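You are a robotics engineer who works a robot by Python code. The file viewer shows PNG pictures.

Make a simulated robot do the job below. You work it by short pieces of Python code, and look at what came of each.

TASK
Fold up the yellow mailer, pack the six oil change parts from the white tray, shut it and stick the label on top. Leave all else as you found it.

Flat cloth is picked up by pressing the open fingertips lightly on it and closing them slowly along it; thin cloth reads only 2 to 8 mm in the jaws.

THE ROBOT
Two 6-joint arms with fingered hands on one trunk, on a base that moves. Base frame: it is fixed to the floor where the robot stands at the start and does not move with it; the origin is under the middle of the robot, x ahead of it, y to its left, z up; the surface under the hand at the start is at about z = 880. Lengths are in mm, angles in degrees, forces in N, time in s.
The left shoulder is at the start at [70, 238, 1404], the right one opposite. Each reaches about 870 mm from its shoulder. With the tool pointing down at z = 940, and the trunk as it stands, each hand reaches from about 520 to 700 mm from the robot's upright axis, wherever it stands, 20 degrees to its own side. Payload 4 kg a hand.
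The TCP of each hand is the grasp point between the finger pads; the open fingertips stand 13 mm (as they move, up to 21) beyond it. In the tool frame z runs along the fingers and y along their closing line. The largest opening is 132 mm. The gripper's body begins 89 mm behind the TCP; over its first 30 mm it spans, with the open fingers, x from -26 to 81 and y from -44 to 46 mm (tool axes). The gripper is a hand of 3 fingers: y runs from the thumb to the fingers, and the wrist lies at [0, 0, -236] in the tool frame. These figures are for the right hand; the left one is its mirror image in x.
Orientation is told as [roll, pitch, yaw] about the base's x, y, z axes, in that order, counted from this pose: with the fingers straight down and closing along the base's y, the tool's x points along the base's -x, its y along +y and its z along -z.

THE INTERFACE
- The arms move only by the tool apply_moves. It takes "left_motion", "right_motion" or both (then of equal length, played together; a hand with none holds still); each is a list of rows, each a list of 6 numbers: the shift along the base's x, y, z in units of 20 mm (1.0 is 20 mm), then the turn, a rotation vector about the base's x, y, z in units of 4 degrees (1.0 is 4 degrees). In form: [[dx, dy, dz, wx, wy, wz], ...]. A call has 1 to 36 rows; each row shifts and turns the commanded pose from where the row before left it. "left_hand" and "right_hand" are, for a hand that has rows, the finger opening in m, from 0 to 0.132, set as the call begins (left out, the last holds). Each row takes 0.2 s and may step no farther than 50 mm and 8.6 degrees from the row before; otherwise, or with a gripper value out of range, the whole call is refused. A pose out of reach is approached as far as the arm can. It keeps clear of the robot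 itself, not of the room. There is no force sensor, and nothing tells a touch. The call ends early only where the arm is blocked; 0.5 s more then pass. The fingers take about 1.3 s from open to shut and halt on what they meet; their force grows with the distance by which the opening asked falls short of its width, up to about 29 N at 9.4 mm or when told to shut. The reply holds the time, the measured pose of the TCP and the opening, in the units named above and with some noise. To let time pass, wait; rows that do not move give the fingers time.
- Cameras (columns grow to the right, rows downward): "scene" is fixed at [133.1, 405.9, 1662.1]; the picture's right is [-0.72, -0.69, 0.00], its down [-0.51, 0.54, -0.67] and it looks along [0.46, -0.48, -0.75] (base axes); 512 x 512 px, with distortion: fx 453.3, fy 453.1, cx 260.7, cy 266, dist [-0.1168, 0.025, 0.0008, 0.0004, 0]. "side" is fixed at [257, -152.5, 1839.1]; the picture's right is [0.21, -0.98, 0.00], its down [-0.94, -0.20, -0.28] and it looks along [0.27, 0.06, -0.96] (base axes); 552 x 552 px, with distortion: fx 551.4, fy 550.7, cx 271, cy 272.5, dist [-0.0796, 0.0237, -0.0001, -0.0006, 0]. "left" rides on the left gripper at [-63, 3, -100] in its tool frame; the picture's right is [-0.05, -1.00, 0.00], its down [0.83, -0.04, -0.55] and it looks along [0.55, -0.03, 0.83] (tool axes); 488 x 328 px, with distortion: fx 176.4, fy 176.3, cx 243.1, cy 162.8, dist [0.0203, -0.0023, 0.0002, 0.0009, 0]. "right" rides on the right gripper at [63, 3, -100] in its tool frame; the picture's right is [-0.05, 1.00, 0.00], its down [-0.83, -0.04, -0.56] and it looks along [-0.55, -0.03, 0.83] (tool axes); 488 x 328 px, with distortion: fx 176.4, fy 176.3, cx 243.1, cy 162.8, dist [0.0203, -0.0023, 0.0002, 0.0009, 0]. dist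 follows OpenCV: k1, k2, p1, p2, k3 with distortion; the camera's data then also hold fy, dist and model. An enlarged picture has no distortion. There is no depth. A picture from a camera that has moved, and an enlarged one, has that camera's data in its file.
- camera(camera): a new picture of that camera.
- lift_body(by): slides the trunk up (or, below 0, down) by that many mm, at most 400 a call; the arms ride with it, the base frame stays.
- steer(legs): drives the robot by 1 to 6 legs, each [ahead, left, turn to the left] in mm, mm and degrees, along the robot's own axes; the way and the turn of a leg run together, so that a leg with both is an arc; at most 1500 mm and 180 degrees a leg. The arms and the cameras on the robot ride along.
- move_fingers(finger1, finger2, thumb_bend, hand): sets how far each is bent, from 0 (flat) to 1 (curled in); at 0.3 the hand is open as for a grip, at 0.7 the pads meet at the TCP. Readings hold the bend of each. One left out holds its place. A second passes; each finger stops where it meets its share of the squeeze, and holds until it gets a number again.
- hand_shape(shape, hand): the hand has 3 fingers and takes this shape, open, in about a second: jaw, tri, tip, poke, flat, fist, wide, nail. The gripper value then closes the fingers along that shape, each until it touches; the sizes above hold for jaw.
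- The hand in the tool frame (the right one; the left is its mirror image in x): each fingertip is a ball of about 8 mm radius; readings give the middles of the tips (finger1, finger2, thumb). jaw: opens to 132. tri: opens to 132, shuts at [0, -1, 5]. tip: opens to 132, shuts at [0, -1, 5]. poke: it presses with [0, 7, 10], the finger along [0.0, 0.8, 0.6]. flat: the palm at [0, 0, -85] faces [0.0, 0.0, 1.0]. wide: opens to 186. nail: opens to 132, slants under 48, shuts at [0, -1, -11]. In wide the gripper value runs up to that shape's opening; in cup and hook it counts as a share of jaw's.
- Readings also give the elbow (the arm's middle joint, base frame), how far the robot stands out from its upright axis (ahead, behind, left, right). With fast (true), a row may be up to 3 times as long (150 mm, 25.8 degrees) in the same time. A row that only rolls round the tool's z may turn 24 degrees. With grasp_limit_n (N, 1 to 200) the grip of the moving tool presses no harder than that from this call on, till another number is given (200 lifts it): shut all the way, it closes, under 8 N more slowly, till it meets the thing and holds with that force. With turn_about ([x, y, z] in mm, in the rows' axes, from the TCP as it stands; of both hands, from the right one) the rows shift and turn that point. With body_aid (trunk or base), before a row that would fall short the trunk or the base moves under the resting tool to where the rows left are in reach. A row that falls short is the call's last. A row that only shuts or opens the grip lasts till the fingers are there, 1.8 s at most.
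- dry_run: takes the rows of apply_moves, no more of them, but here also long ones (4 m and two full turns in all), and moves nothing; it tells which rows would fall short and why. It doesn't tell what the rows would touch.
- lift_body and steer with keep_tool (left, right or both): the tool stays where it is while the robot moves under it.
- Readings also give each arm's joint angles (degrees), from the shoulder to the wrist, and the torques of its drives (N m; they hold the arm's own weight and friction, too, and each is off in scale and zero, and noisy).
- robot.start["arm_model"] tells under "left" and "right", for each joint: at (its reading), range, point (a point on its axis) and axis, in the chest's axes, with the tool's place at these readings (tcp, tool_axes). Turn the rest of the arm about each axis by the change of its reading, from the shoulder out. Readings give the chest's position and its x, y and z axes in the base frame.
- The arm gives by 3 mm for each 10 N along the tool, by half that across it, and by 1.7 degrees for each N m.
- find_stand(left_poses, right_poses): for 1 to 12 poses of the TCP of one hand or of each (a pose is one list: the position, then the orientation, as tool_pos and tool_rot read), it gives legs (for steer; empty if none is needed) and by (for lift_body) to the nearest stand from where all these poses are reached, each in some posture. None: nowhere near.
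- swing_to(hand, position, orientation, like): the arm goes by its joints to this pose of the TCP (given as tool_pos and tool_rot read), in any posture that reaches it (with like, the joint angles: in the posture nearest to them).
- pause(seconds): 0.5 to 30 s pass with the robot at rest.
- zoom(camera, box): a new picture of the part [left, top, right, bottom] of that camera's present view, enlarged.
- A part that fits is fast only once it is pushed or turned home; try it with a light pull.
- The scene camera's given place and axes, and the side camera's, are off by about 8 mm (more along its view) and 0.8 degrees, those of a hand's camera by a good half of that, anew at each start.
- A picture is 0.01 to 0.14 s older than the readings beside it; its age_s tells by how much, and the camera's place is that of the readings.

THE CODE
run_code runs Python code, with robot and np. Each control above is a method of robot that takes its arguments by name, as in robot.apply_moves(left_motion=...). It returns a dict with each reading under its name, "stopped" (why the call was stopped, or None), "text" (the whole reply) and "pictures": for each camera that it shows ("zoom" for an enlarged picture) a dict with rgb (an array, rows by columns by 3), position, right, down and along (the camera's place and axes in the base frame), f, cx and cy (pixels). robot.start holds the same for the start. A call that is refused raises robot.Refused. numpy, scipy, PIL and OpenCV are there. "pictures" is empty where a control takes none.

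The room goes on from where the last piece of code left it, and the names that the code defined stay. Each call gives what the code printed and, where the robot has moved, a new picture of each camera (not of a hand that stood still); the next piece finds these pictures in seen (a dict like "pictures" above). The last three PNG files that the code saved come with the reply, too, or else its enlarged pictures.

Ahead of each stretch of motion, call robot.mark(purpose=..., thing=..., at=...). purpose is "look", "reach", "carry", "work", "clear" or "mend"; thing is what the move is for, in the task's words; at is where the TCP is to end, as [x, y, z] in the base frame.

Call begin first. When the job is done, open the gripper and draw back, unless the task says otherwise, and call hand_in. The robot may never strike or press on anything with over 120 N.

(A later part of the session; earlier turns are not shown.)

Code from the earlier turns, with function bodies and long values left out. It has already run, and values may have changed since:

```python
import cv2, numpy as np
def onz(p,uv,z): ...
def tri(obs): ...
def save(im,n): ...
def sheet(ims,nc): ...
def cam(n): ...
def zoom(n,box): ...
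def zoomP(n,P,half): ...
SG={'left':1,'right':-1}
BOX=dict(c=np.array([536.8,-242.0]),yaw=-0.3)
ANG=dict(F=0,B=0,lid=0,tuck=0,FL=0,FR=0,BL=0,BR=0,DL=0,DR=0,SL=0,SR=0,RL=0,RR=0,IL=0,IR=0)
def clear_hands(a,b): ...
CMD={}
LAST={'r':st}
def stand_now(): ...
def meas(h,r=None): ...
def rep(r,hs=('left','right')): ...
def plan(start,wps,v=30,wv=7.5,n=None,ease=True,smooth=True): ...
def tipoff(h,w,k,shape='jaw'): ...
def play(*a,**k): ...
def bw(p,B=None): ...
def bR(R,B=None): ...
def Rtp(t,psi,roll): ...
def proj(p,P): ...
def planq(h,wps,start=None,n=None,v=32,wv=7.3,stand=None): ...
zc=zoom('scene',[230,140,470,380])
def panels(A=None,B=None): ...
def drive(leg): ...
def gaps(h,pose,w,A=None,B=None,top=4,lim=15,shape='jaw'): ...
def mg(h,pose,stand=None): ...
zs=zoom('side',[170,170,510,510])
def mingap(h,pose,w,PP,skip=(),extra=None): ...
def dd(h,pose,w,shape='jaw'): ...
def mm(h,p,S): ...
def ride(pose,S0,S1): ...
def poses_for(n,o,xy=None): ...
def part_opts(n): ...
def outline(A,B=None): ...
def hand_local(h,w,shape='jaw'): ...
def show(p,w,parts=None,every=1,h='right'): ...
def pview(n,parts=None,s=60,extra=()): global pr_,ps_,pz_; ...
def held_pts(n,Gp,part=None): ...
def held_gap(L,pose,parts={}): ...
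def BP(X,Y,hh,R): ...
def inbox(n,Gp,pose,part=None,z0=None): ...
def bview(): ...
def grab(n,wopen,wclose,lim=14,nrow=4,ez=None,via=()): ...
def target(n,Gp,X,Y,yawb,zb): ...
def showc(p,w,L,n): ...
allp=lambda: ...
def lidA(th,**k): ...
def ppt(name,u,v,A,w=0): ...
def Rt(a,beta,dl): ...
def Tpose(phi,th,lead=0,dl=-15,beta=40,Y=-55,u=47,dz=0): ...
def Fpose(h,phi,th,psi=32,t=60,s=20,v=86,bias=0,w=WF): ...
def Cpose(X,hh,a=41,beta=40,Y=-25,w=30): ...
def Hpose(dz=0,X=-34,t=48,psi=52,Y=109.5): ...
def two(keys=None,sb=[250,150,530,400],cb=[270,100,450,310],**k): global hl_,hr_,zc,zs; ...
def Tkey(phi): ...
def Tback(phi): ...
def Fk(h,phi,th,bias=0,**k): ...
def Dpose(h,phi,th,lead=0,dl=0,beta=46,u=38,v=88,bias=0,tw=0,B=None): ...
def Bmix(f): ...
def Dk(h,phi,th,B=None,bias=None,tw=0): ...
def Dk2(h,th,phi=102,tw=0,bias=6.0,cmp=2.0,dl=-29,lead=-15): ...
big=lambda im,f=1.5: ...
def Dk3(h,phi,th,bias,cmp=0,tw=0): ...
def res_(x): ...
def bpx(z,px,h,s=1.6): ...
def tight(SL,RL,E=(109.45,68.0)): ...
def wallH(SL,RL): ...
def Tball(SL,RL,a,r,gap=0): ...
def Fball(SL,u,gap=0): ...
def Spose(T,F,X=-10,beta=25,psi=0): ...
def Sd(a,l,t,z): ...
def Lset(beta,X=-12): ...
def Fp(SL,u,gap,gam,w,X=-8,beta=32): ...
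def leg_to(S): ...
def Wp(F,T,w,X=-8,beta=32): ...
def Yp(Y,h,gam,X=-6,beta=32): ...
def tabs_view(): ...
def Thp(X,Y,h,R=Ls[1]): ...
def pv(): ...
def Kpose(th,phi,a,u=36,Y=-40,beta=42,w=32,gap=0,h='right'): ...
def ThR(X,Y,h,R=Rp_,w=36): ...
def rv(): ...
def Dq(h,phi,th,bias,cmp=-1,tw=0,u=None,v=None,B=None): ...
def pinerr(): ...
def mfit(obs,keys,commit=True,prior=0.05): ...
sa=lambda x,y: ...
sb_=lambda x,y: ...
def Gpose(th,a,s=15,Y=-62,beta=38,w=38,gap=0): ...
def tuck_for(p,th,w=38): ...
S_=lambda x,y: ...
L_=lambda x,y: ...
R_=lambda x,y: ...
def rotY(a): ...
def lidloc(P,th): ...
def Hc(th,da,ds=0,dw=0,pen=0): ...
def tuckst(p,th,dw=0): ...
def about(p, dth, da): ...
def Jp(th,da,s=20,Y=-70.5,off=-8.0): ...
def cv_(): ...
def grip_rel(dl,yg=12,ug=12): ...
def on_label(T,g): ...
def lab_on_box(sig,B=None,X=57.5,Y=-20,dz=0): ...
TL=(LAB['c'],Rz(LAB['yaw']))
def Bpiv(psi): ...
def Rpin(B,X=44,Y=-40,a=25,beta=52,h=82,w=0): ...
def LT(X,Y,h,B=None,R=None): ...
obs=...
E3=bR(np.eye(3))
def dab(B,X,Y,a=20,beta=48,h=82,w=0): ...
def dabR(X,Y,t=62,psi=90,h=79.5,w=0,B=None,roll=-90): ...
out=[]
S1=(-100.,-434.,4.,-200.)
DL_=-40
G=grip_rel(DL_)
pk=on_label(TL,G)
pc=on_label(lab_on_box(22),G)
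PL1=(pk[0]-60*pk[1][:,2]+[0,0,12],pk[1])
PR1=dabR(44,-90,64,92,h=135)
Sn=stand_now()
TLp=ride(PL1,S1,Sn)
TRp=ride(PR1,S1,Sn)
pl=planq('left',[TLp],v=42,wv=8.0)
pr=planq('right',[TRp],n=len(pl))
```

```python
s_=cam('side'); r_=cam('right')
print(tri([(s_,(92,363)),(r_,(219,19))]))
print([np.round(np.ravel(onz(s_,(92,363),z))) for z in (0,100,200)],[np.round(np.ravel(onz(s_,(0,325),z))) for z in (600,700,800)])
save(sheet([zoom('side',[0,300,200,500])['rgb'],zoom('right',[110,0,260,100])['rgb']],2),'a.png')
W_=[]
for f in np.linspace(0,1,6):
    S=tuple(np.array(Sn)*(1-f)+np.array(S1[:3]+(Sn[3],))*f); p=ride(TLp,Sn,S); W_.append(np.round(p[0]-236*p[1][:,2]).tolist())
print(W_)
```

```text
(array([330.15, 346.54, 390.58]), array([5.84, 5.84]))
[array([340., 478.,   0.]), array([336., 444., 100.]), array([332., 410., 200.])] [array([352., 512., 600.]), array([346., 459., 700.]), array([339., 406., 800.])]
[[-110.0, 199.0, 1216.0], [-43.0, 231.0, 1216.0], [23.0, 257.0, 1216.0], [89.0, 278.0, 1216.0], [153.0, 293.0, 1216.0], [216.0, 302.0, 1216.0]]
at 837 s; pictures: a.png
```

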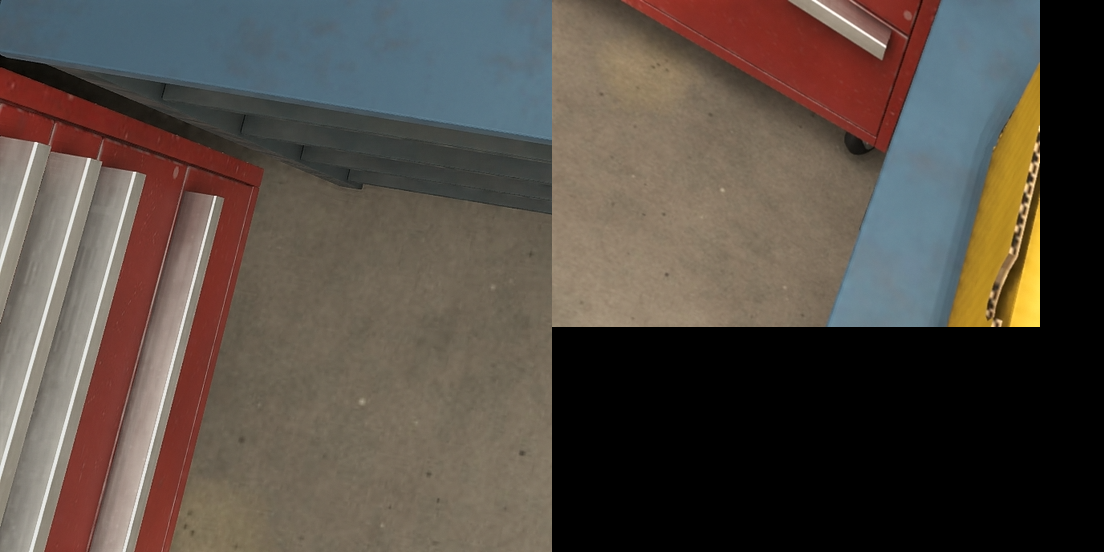

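```python
robot.mark(purpose='reach',thing='label on its dispenser',at=[float(v) for v in PL1[0]])
r=play(pl,pr,lw=34,rw=0,grasp_limit_n=8)
r=drive(leg_to(S1)); s=stand_now()
print(np.round(np.array(s[:3])-S1[:3],1))
dz=S1[3]-s[3]; Lq=(meas('left')[0]+[0,0,dz],meas('left')[1]); Rq_=(meas('right')[0]+[0,0,dz],meas('right')[1])
print(dz,dd('left',Lq,34),mingap('left',Lq,34,panels()),mingap('right',Rq_,0,panels()))
assert dd('left',Lq,34)>15 and mingap('left',Lq,34,panels())>15 and mingap('right',Rq_,0,panels())>25
r=robot.lift_body(by=float(dz))
for h in SG: CMD[h]=(CMD[h][0]+[0,0,dz],CMD[h][1])
rep(r)
```

```text
t 840.9 stopped None stand [ -98.7 -601.9   28.    48.5]
left [ 118.4  145.  1214.8] w 34.6 q [   9   59   48  154  -77 -102]  err [-1.57 -1.22 -1.69] rot [-0.36 -0.22 -0.02]
right [ 467.5 -307.1 1277.5] w 0.0 q [  53   -2   61   65 -102   20]  err [0.43 2.39 0.01] rot [ 0.03 -0.24 -0.04]
t 843.1 stopped None stand [ -98.2 -429.9    4.1   49.7]
left [ 399.7  167.  1213.7] w 34.6 q [   9   59   48  154  -77 -102]  err [-5.12  1.52 -2.79] rot [-0.42 -0.06  0.18]
right [ 537.5 -388.3 1277.8] w 0.0 q [  53   -2   61   65 -102   20]  err [-0.03  3.48  0.31] rot [-0.08 -0.14  0.34]
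[1.8 4.1 0.1]
-249.70000000000005 36.4 25.446230196076385 55.13411167745373
t 846.7 stopped None stand [ -98.2 -429.9    4.1 -198.1]
left [399.9 167.4 965.9] w 34.6 q [  10   59   48  153  -78 -103]  err [-4.92  1.92 -0.89] rot [-0.44  0.08  0.18]
right [ 536.8 -389.5 1029.3] w 0.0 q [  53   -2   61   65 -101   20]  err [-0.73  2.28  1.51] rot [-0.07 -0.23  0.16]
at 847 s; pictures: scene, right, left, side
```

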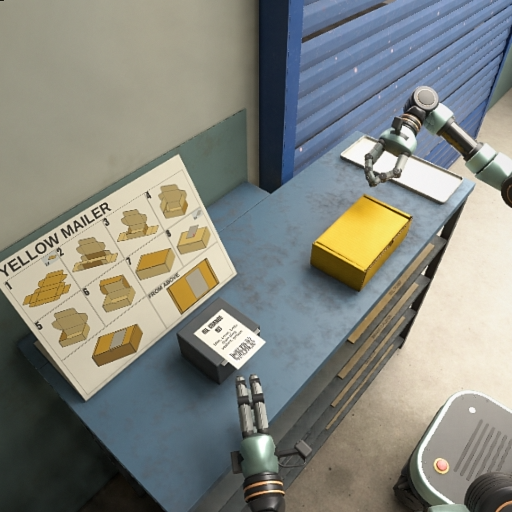

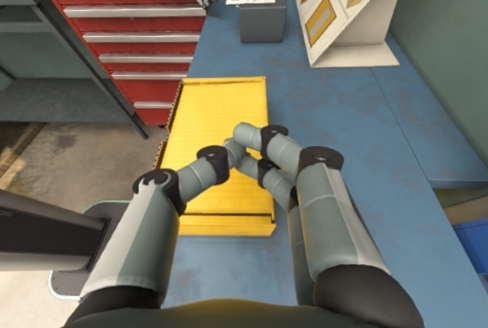

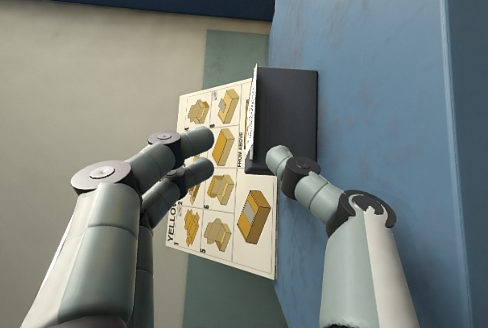

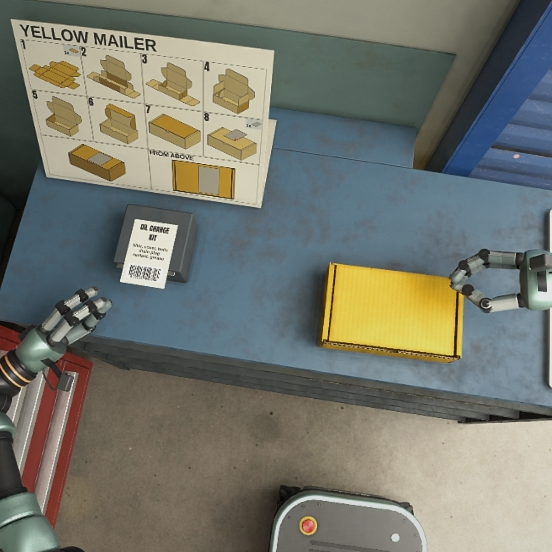

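```python
LPTS=np.array([[57,38,0],[57,-38,0],[-57,-38,0],[-57,38,0.]])
def drawlab(z,T,tips=True,im=None):
    im=z['rgb'].copy() if im is None else im
    cv2.polylines(im,[np.round(proj(z,T[0]+LPTS@T[1].T)*4).astype(np.int32)],True,(255,0,0),1,cv2.LINE_AA,2)
    if tips:
        for h in SG:
            pm=meas(h)
            for t in LAST['r'][h+'_fingertips']:
                P=pm[0]+pm[1]@np.array(t); d=(P-z['position'])@z['along']
                if d>20:
                    uv=proj(z,P)[0]
                    if abs(uv).max()<3000: cv2.circle(im,tuple(np.round(uv*4).astype(int)),int(8*z['f']/d*4),(0,255,0),1,cv2.LINE_AA,2)
    return im
z1=zoom('left',[180,50,330,200]); z2=zoom('side',[60,205,200,335]); z3=zoom('scene',[190,300,290,410])
save(sheet([cv2.resize(drawlab(z,TL),None,fx=1.5,fy=1.5,interpolation=cv2.INTER_CUBIC) for z in (z1,z2,z3)],2),'a.png')
print(LAST['r']['left_fingertips'])
```

```text
[[-11.4, 24.4, 5.5], [12.8, 24.9, 4.7], [0.4, -25.7, 3.9]]
at 847 s; pictures: a.png
```

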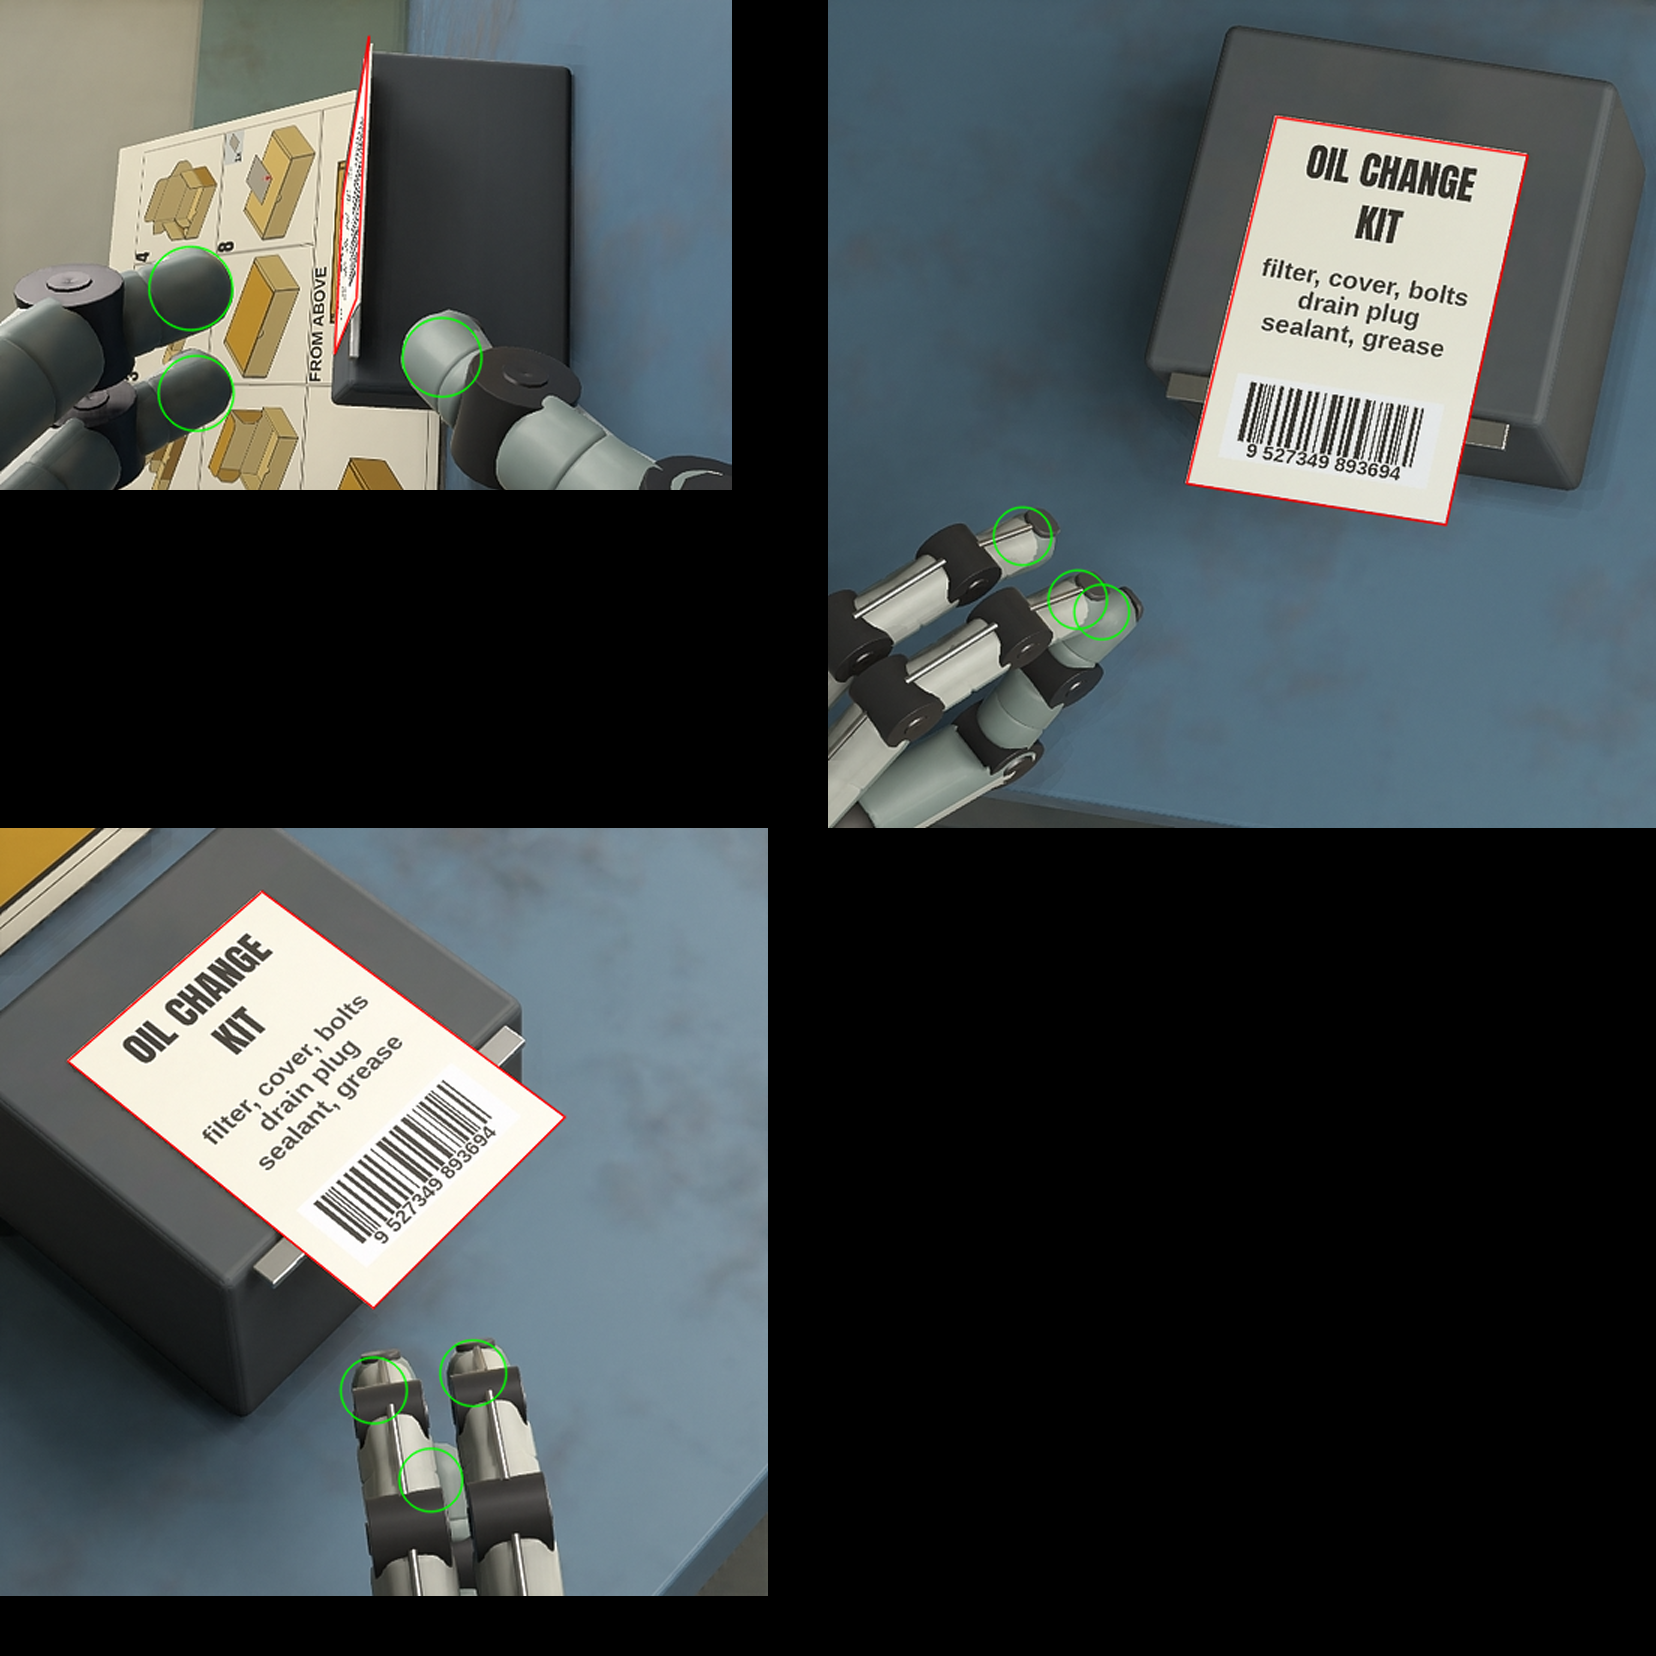

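```python
for h in SG: CMD[h]=(meas(h)[0].copy(),CMD[h][1])
G=grip_rel(DL_,yg=12,ug=13); pk=on_label(TL,G)
Ls=CMD['left']
pl=plan(Ls,[(pk[0]-26*pk[1][:,2]+[0,0,1],pk[1]),pk],n=6)
print([mg('left',p)[0] for p in pl],[dd('left',p,34) for p in pl])
robot.mark(purpose='reach',thing='label on its dispenser',at=[float(v) for v in pk[0]])
r=play(pl,None,lw=24)
def labtips():
    pm=meas('left'); print([np.round(TL[1].T@(pm[0]+pm[1]@np.array(t)-TL[0]),1).tolist() for t in LAST['r']['left_fingertips']])
labtips()
z1=zoom('left',[180,70,330,200]); z2=zoom('side',[90,215,200,325]); z3=zoom('scene',[195,305,280,400])
save(sheet([cv2.resize(drawlab(z,TL),None,fx=1.5,fy=1.5,interpolation=cv2.INTER_CUBIC) for z in (z1,z2,z3)],2),'a.png')
```

```text
[13, 15, 16, 16, 17, 17] [30.8, 22.6, 17.9, 16.0, 16.2, 12.0]
t 848.4 stopped None stand [ -98.2 -429.9    4.1 -197.2]
left [452.8 122.2 954.6] w 23.1 q [  16   52   50  143  -72 -100]  err [-0.18 -2.26 -0.49] rot [-0.5  -0.    0.38]
right [ 536.3 -388.1 1027.3] w 0.0 q [  53   -2   61   65 -101   20]  err [-0.5  1.4 -2. ] rot [-0.18 -0.2   0.15]
[[-51.5, -0.5, 20.0], [-35.5, 18.0, 19.8], [-45.1, 9.9, -21.1]]
at 848 s; pictures: scene, left, side, a.png
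```

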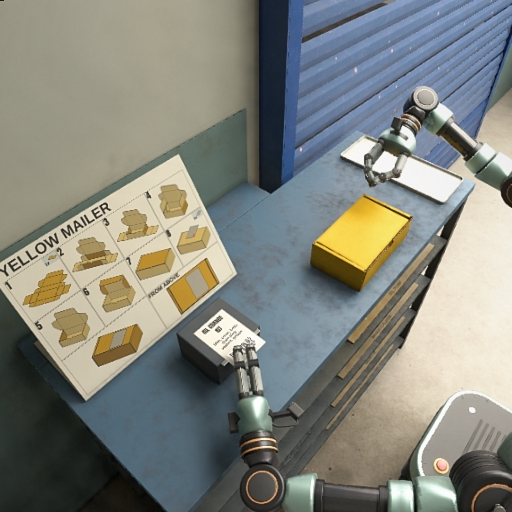

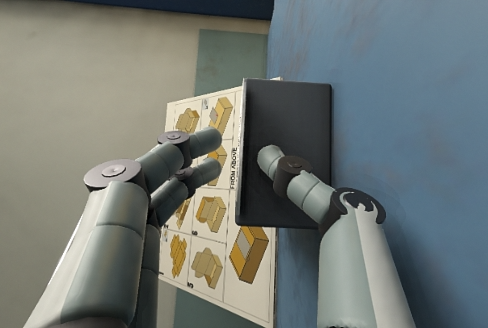

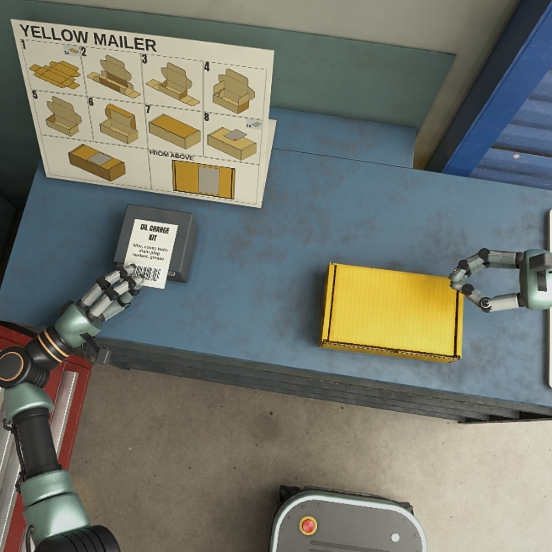

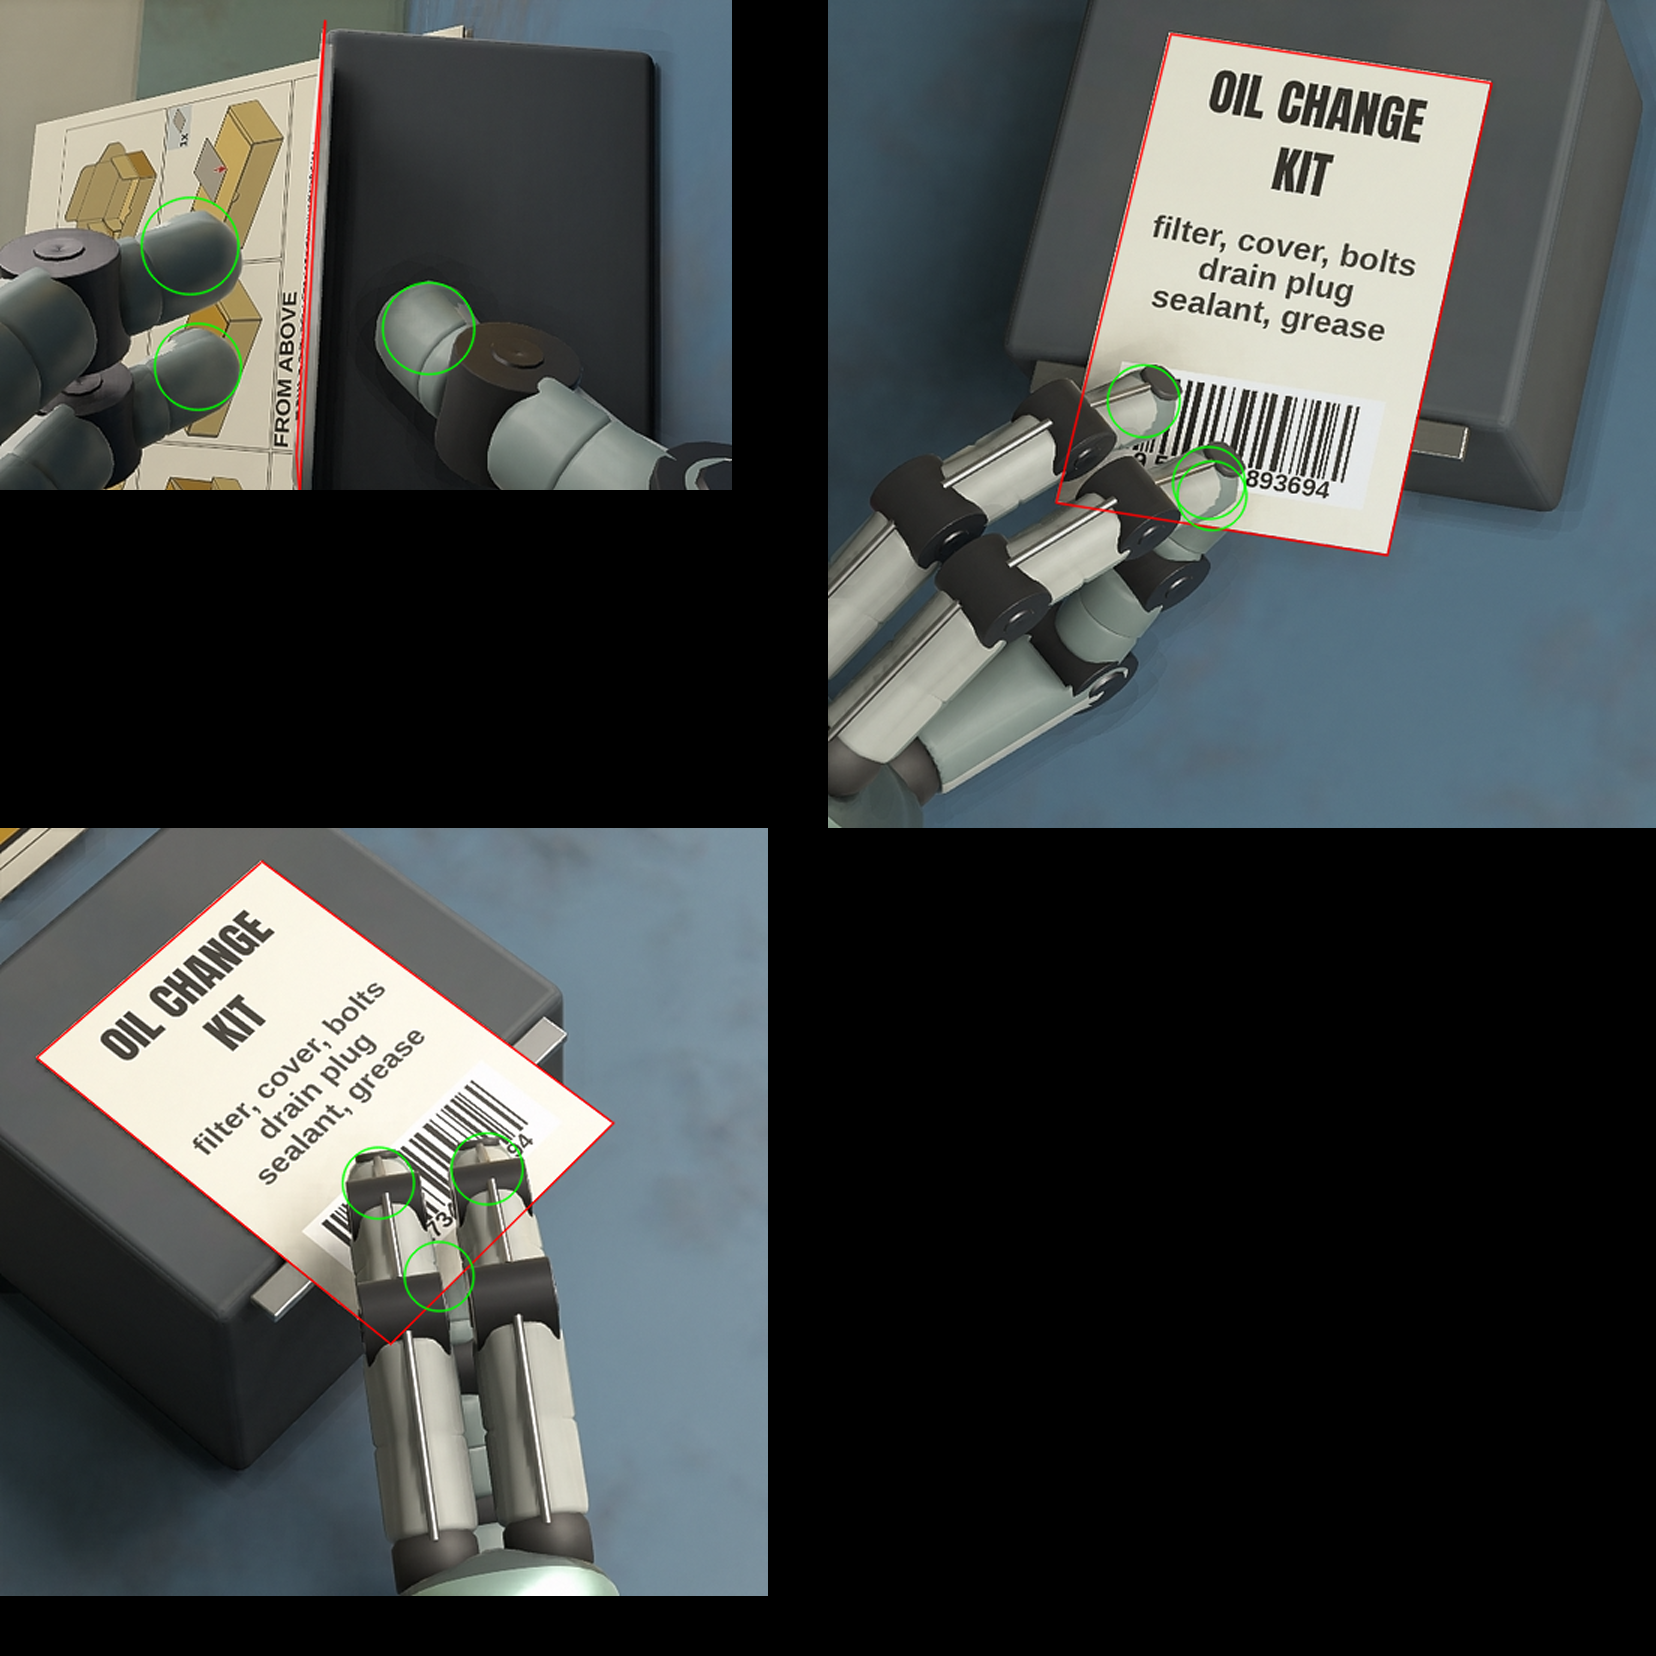

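```python
r=play([CMD['left']],None,lw=0,grasp_limit_n=6); labtips(); print(r['left_fingertips'])
z1=zoom('left',[180,70,330,200]); z2=zoom('side',[90,215,200,325]); z3=zoom('scene',[195,305,280,400])
save(sheet([cv2.resize(drawlab(z,TL,tips=False),None,fx=1.2,fy=1.2,interpolation=cv2.INTER_CUBIC) for z in (z1,z2,z3)]+[zoom('left',[215,120,275,180])['rgb']],2),'a.png')
```

```text
t 849.9 stopped None stand [ -98.2 -429.9    4.1 -197.2]
left [452.7 121.9 954.9] w 0.0 q [  16   52   50  143  -72 -100]  err [-0.28 -2.56 -0.19] rot [-0.5   0.    0.18]
right [ 536.3 -388.4 1027.2] w 0.0 q [  53   -2   60   65 -101   20]  err [-0.5  1.1 -2.1] rot [-0.08 -0.19  0.15]
[[-50.8, -0.2, 7.5], [-36.5, 18.1, 7.3], [-45.4, 10.1, -7.4]]
[[-11.6, 7.6, 5.8], [11.6, 7.5, 5.1], [-0.1, -7.2, 3.3]]
at 850 s; pictures: scene, left, side, a.png
```

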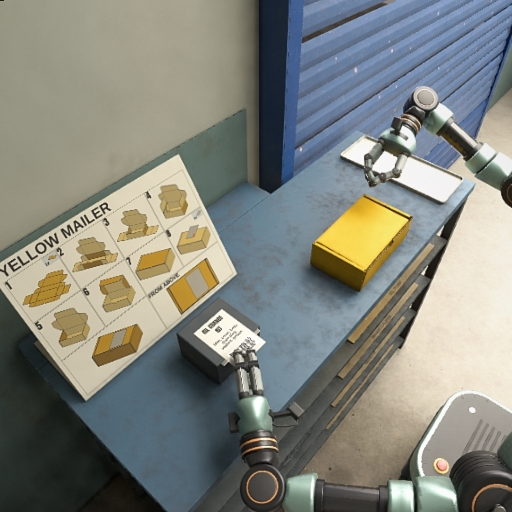

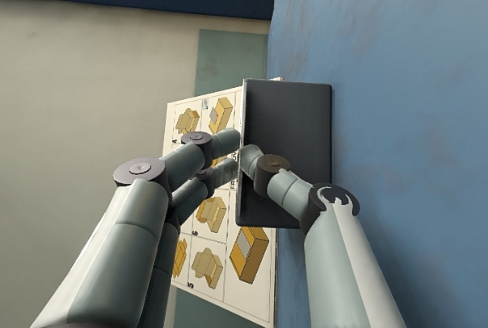

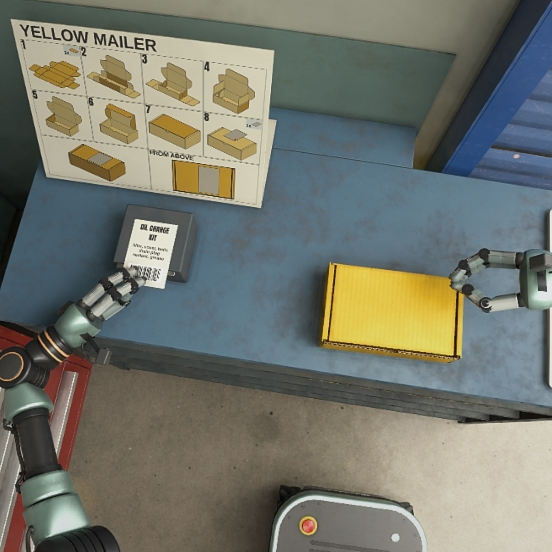

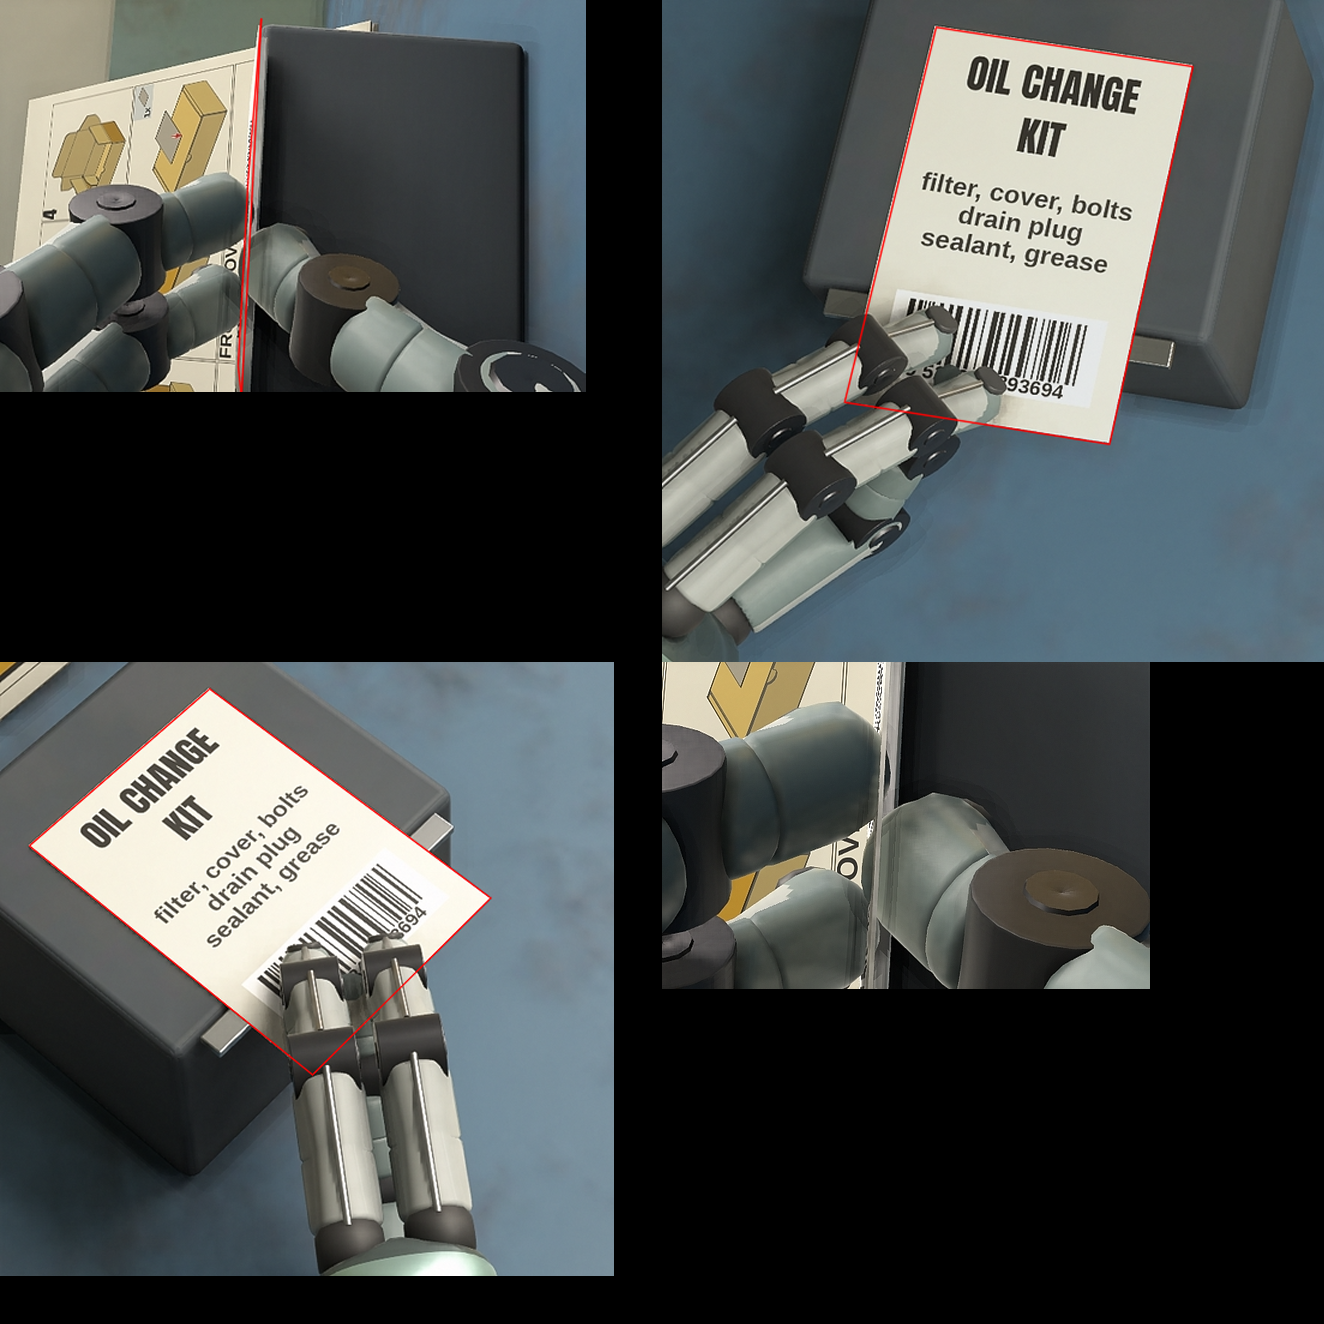

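```python
Ls=CMD['left']; lx=TL[1][:,0]
pl=[(Ls[0]-a*lx+[0,c,b],Ls[1]) for a,b,c in ((1,2,0),(3,6,0),(6,13,0),(9,24,-2),(12,38,-6),(13,46,-10))]
robot.mark(purpose='carry',thing='label',at=[float(v) for v in pc[0]])
pm0=meas('left'); GR=(pm0[1].T@(TL[0]-pm0[0]),pm0[1].T@TL[1])
r=play(pl,None); print(r['left_fingertips'])
def lab_now(): pm=meas('left'); return (pm[0]+pm[1]@GR[0],pm[1]@GR[1])
z1=zoom('left',[150,20,350,230]); z2=zoom('side',[80,195,210,325]); z3=zoom('scene',[175,285,290,400])
save(sheet([cv2.resize(drawlab(z,lab_now(),tips=False),None,fx=1.3,fy=1.3,interpolation=cv2.INTER_CUBIC) for z in (z1,z2,z3)],2),'a.png')
```

```text
t 851.4 stopped None stand [ -98.2 -429.9    4.1 -199.2]
left [439.3 112.1 999.3] w 0.0 q [  5  61  66 155 -62 -98]  err [-0.7  -1.68 -1.79] rot [-0.38  0.16  0.18]
right [ 535.9 -388.3 1027.5] w 0.0 q [  53   -2   60   65 -101   20]  err [-0.9  1.2 -1.8] rot [-0.08 -0.19  0.25]
[[-12.5, 5.6, 5.1], [12.2, 5.7, 5.1], [0.5, -6.8, 4.0]]
at 851 s; pictures: scene, left, side, a.png
```

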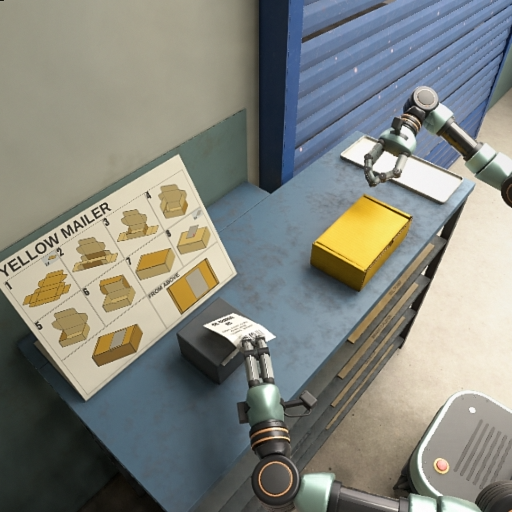

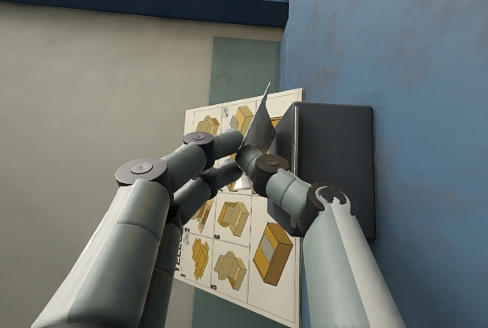

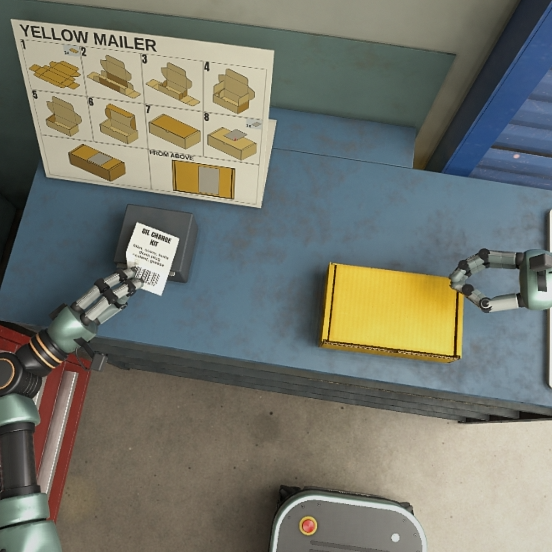

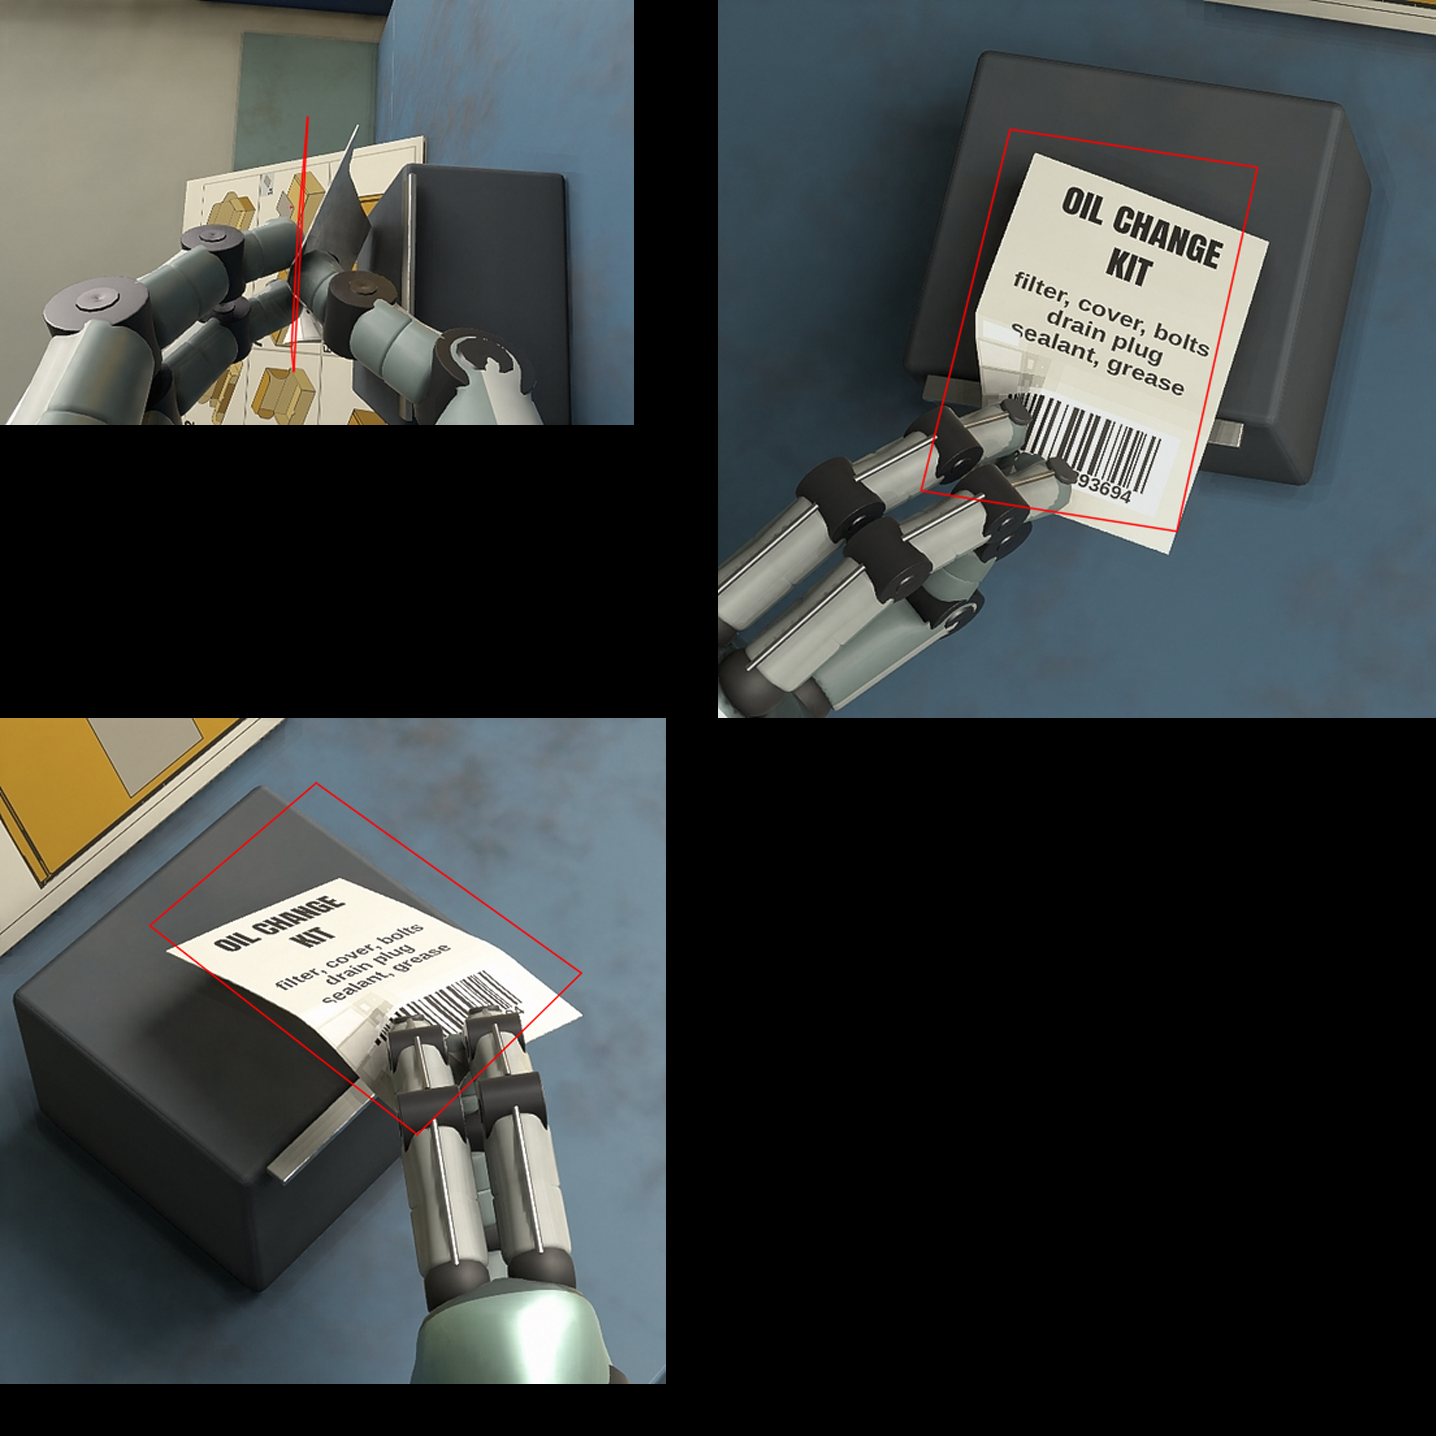

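```python
def tri2(a,b,za_=None,zb_=None): return tri([(za_ or z2,np.array(a)/1.3),(zb_ or z3,np.array(b)/1.3)])
Tn=lab_now()
for n,a,b in (('far left',(1035-718,153),(166,951-718)),('far right',(1269-718,241),(340,879-718)),('near right',(1170-718,554),(582,1016-718)),('left kink',(976-718,313),(300,1025-718))):
    P,e=tri2(a,b); print(n,np.round(P,1),np.round(e,1),'in flat frame',np.round(Tn[1].T@(P-Tn[0]),1))
za=zoom('left',[205,70,305,210]); zb=zoomP('scene',meas('left')[0],18); zc2=zoomP('side',meas('left')[0],24); zr=zoomP('right',meas('left')[0]+[40,0,0],30)
save(sheet([cv2.resize(z['rgb'],None,fx=1.5,fy=1.5,interpolation=cv2.INTER_CUBIC) for z in (za,zr,zb,zc2)],2),'b.png')
```

```text
far left [542.1 139.3 981.7] [0.3 0.3] in flat frame [ 56.2  34.1 -17.5]
far right [537.4  68.3 955.1] [0.6 0.6] in flat frame [ 48.  -36.7 -44. ]
near right [428.5  65.1 983.7] [0.2 0.2] in flat frame [-61.1 -34.1 -15.7]
left kink [ 482.7  135.9 1000.1] [1.5 1.5] in flat frame [-3.2 33.8  0.6]
at 851 s; pictures: b.png
```

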